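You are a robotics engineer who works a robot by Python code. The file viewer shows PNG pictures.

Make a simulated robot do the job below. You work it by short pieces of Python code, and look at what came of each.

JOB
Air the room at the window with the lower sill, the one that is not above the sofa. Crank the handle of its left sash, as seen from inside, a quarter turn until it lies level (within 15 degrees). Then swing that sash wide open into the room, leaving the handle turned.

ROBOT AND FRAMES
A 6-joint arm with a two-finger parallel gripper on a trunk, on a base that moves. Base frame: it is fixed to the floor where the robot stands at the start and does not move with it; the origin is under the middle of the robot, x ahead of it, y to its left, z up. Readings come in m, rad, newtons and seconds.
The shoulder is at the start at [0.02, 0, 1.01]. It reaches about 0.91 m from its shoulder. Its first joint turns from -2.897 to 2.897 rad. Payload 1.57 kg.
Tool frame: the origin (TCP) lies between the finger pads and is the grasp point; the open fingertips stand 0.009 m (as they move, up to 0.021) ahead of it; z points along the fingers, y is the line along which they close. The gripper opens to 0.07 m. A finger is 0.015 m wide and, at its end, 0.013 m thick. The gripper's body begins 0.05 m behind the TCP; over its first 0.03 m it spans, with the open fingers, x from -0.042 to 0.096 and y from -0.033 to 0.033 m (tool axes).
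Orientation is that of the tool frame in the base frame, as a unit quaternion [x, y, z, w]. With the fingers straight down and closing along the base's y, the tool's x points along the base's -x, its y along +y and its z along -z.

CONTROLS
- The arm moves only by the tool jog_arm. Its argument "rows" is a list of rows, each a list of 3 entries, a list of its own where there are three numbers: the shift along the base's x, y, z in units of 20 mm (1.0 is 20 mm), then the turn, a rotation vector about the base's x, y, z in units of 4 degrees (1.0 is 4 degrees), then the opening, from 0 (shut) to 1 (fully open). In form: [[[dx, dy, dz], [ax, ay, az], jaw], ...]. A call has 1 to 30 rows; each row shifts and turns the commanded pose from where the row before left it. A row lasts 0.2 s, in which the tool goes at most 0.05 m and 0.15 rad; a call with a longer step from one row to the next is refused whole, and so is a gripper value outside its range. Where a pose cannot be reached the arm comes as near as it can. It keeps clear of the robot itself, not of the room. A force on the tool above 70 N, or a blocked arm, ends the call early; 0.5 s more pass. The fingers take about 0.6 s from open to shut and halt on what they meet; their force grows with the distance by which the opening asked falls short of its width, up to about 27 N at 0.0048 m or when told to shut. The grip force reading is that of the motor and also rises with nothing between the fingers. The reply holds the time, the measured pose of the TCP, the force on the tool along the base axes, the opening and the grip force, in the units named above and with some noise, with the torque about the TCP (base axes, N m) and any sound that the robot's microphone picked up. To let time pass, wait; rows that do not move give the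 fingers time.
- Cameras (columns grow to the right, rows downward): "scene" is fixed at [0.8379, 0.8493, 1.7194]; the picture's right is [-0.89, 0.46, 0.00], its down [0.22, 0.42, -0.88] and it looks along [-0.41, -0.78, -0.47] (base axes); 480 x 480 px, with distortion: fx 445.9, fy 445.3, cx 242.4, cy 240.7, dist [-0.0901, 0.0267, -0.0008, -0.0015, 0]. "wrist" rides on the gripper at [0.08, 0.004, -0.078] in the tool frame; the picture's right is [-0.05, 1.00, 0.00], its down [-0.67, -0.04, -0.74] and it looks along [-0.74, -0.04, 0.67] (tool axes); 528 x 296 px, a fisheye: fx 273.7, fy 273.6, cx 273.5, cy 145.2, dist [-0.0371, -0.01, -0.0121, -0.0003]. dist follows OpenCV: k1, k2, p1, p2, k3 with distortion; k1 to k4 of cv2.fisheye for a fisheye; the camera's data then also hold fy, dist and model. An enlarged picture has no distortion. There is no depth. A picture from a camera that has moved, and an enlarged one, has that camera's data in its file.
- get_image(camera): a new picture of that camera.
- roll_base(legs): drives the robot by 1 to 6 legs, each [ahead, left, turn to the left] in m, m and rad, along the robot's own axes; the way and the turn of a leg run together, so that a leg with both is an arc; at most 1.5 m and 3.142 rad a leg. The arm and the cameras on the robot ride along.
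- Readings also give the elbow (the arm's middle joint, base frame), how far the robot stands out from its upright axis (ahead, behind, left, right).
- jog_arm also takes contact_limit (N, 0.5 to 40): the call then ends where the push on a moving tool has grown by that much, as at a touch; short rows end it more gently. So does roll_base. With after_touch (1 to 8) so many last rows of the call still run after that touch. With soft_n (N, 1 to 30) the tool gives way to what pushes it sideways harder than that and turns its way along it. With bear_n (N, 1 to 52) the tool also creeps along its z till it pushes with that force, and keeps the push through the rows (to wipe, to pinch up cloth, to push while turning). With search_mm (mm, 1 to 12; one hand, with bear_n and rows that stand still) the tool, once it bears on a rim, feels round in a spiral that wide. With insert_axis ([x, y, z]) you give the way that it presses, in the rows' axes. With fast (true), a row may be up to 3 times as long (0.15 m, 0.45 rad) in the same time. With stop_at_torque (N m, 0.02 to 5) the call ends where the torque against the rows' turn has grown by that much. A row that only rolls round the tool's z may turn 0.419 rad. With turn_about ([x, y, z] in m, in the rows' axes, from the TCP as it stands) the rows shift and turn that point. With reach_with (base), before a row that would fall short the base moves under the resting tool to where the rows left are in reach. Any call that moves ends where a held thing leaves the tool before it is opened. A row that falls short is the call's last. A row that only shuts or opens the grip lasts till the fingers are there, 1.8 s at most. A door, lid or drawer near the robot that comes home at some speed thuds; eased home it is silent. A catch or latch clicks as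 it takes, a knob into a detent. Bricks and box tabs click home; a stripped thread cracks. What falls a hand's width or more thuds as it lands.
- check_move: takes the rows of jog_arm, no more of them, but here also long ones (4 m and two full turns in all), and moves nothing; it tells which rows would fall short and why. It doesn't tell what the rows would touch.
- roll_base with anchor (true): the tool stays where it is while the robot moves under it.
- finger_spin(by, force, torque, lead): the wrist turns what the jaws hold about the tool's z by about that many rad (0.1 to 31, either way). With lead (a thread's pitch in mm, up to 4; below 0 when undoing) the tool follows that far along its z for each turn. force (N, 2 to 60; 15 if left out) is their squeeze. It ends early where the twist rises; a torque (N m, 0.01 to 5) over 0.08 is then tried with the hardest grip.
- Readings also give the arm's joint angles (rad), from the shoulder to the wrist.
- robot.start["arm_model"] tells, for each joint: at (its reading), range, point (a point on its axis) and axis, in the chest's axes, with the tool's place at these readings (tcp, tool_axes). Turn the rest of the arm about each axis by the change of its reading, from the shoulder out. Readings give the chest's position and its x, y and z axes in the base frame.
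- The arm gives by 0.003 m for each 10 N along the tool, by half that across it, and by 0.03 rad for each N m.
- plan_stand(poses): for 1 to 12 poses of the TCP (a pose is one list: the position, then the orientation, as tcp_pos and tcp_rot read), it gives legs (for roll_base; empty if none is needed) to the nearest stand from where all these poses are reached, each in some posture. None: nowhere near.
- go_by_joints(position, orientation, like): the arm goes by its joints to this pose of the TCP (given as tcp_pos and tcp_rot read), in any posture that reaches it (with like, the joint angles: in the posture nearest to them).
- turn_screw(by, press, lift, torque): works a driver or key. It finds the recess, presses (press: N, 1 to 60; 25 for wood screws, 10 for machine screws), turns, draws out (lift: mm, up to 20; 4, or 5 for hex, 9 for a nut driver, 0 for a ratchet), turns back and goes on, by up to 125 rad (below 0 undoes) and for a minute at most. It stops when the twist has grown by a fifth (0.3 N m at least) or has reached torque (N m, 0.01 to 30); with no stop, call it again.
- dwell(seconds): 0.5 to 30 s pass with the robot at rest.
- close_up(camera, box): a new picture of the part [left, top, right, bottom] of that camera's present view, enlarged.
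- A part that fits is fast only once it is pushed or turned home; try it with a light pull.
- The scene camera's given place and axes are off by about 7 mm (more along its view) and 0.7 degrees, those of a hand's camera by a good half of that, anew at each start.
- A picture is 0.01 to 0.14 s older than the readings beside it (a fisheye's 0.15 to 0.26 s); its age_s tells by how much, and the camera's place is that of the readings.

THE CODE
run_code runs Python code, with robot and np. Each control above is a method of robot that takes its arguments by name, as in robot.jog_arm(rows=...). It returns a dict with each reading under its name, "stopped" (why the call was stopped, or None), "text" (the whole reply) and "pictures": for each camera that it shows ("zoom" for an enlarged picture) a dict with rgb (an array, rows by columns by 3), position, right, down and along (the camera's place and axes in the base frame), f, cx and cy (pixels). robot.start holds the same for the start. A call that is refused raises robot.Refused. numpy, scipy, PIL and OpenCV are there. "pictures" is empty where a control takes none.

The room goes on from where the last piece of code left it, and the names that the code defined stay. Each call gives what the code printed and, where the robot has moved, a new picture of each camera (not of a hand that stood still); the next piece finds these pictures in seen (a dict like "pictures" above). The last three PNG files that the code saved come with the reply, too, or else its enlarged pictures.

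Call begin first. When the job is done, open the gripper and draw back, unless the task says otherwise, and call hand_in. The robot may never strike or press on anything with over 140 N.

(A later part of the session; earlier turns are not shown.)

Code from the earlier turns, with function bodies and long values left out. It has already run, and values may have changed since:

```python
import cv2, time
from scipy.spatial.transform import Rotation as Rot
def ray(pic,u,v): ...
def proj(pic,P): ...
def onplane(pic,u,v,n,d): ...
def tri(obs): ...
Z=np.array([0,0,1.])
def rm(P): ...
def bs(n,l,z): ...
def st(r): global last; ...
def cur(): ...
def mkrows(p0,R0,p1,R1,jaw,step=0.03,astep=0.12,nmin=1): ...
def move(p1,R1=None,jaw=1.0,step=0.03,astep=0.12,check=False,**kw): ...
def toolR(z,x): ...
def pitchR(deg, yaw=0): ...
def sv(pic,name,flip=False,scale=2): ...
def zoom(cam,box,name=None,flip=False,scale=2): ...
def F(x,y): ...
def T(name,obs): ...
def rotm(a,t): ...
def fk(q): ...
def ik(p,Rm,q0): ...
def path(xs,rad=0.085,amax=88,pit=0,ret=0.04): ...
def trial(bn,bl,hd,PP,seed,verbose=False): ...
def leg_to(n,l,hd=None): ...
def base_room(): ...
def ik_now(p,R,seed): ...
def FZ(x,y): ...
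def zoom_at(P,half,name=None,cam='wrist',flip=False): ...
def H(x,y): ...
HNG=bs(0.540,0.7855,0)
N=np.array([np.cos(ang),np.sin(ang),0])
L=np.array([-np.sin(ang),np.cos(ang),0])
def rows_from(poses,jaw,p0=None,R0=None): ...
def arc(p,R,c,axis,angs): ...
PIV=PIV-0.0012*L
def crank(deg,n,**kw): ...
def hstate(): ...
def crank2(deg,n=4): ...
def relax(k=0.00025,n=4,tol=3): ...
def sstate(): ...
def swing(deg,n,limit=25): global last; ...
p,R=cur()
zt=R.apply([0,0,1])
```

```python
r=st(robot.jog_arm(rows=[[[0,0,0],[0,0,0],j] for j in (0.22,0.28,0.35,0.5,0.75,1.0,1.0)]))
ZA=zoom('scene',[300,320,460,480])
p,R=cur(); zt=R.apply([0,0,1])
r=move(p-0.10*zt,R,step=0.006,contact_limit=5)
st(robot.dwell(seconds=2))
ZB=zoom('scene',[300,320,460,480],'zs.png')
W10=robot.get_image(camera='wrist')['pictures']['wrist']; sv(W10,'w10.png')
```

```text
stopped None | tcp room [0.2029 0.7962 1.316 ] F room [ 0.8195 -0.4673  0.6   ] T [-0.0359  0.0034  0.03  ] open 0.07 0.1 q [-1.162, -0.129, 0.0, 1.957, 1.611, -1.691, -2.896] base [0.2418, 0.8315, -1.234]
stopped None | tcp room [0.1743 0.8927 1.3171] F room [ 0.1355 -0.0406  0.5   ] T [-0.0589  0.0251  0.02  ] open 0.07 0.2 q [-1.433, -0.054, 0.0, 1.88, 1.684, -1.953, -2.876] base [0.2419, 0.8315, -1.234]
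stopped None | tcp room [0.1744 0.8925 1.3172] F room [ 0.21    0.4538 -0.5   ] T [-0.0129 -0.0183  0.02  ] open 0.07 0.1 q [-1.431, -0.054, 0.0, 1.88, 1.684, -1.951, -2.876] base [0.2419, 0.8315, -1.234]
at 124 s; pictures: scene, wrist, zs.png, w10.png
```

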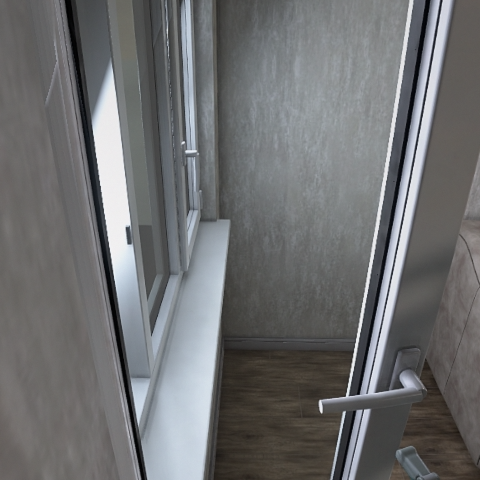

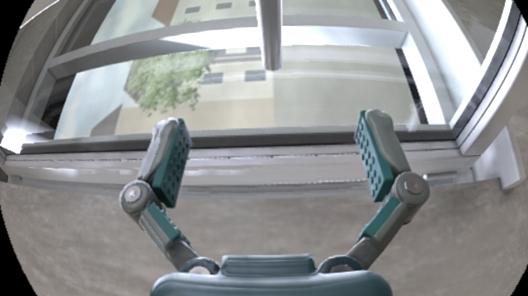

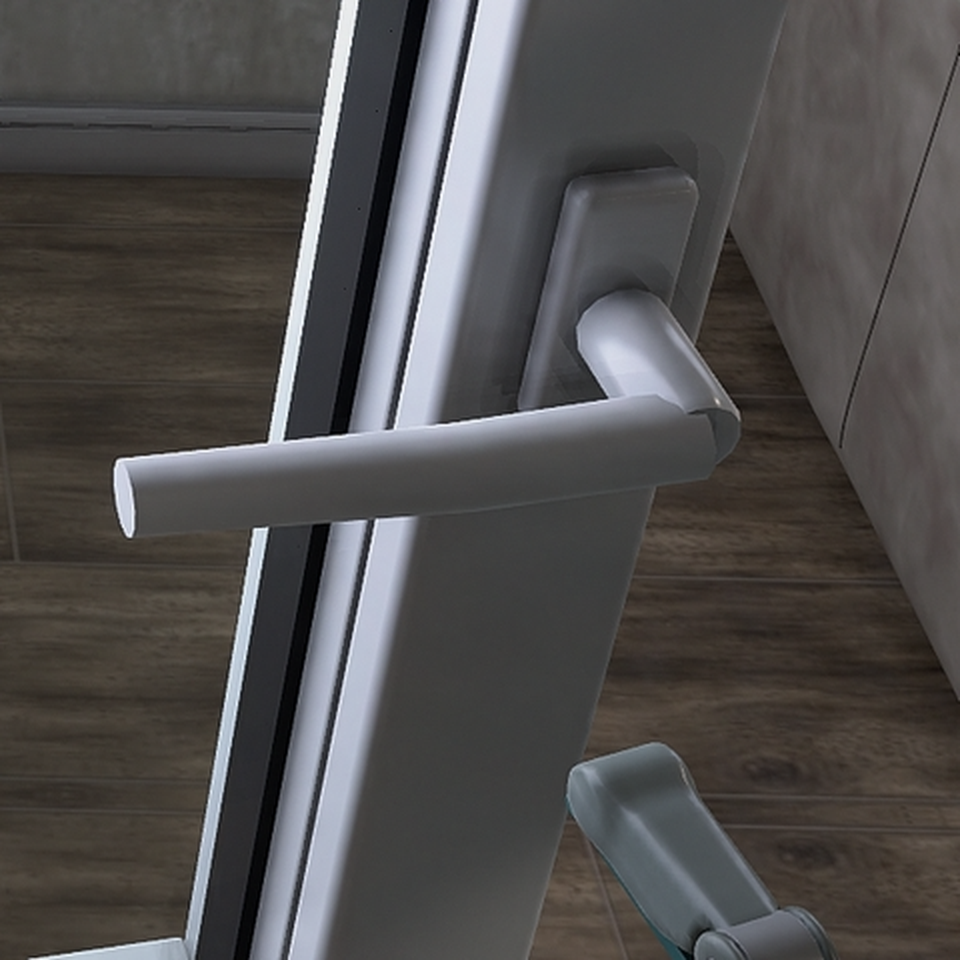

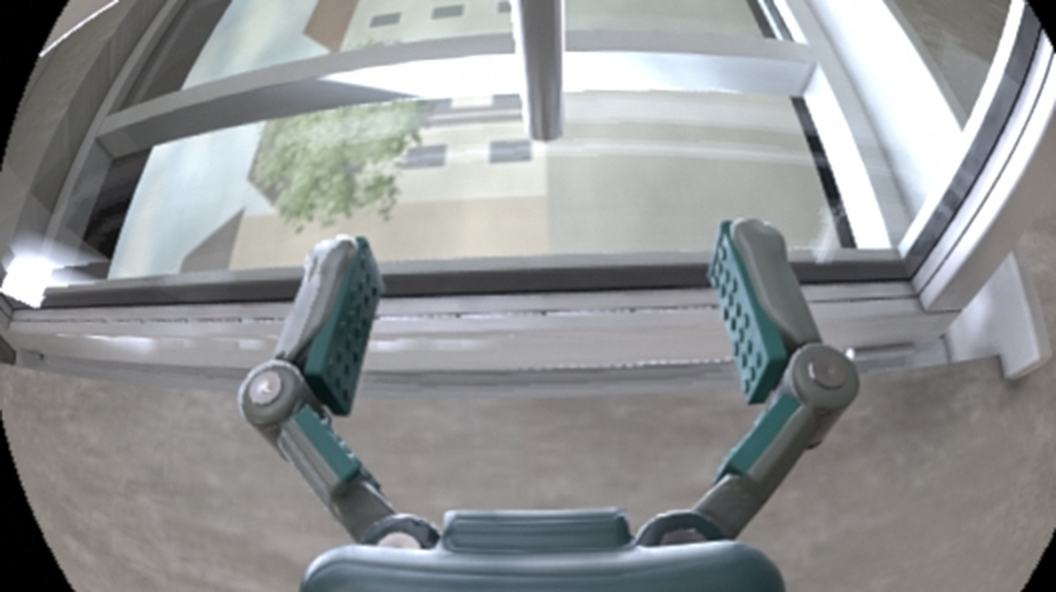

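```python
b,h=base_room(); print(b,h)
r=st(robot.roll_base(legs=[leg_to(b[0]-0.10,b[1]+0.15)]))
st(robot.dwell(seconds=10))
ZC=zoom('scene',[300,320,460,480],'zs.png')
W11=robot.get_image(camera='wrist')['pictures']['wrist']; sv(W11,'w11.png')
Q=Rot.from_rotvec(-Z*np.radians(82.3)); n2=Q.apply(N); P2=HNG+Q.apply(PIV-HNG)
a_=onplane(ZC,*H(712,440),n2,n2@P2); b_=onplane(ZC,*H(124,497),n2,n2@P2)
print(rm(a_),rm(b_),rm(P2),'slope deg',np.degrees(np.arcsin((b_-a_)[2]/np.linalg.norm(b_-a_))))
g=lambda p:cv2.cvtColor(p['rgb'],cv2.COLOR_RGB2GRAY).astype(np.float32)[60:300,40:400]
print('drift px',cv2.phaseCorrelate(g(ZB),g(ZC)))
```

```text
[-0.1812  0.8468] -42.40299191914358
stopped None | tcp room [0.0762 1.0421 1.3177] F room [ 0.0948 -0.1761  0.6   ] T [0. 0. 0.] open 0.07 0.2 q [-1.431, -0.058, 0.0, 1.881, 1.684, -1.953, -2.878] base [0.2229, 1.0159, -1.237]
stopped None | tcp room [0.0775 1.0428 1.3177] F room [ 0.0948 -0.1761 -0.3   ] T [ 0.0271 -0.0081  0.03  ] open 0.07 0.1 q [-1.433, -0.054, 0.0, 1.88, 1.684, -1.953, -2.878] base [0.2233, 1.0163, -1.237]
[0.1361 0.7929 1.3344] [0.2538 0.8088 1.3352] [0.1145 0.79   1.3235] slope deg 0.3840858622107896
drift px ((0.005280325051899126, -0.0007332208135721885), 0.973580230165411)
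at 135 s; pictures: scene, wrist, zs.png, w11.png
```

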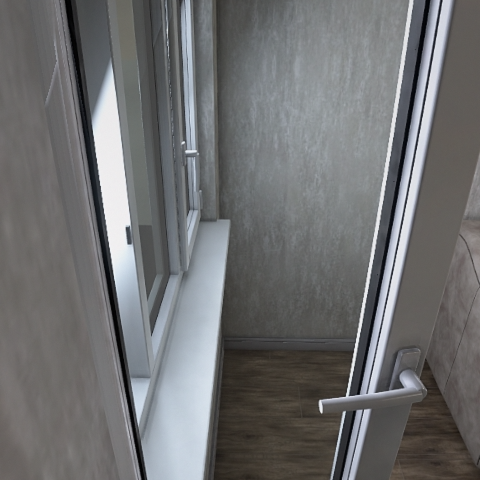

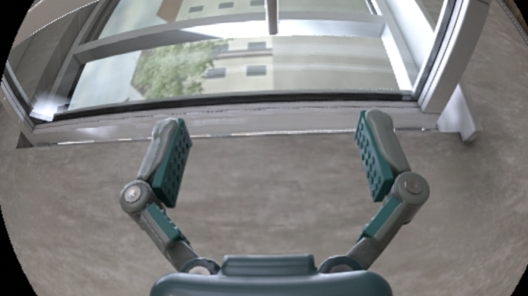

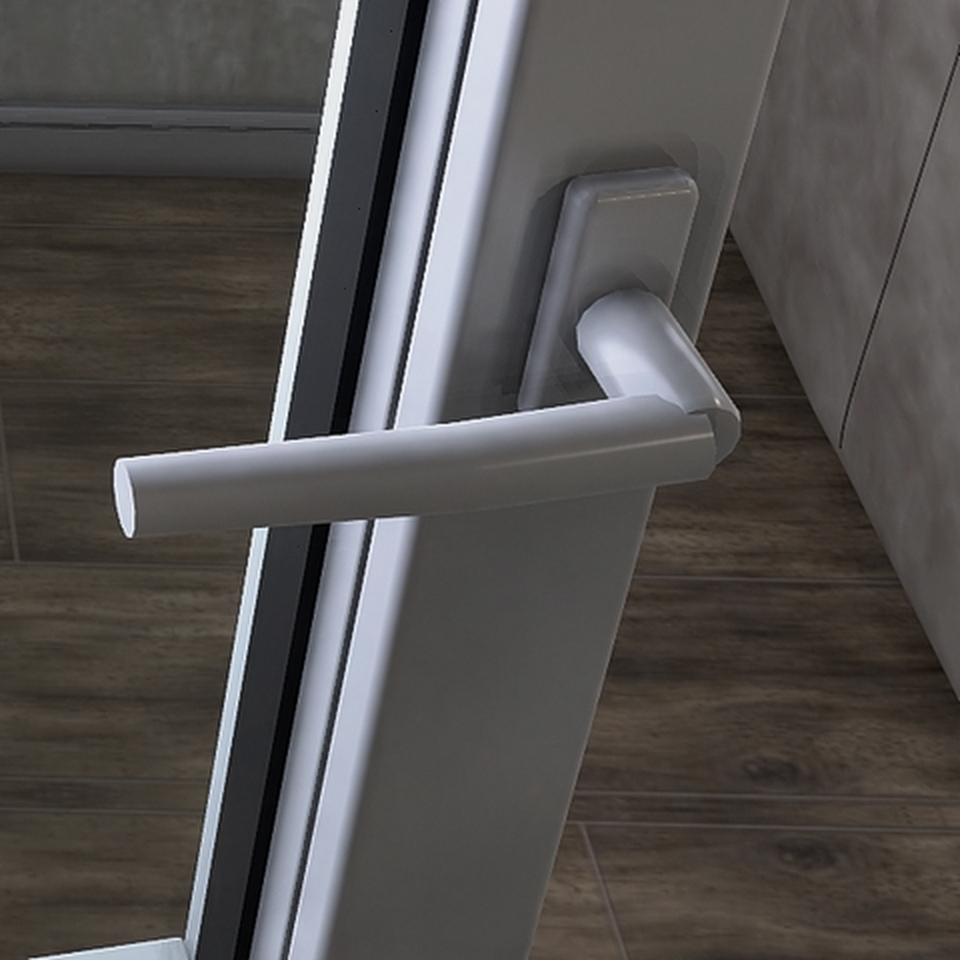

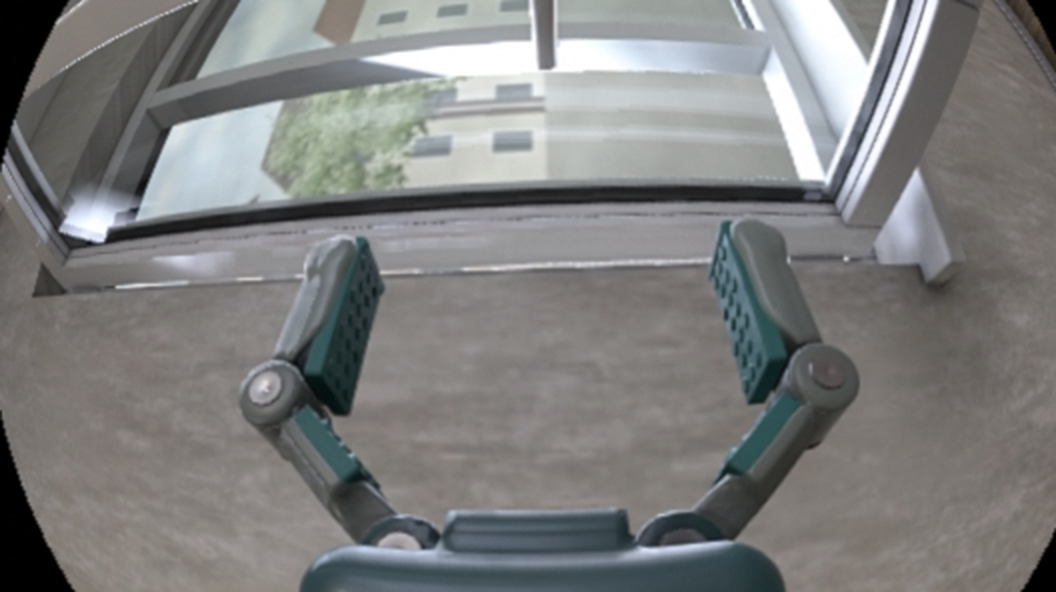

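Request:
hand_in()

```text
Handed in.
```

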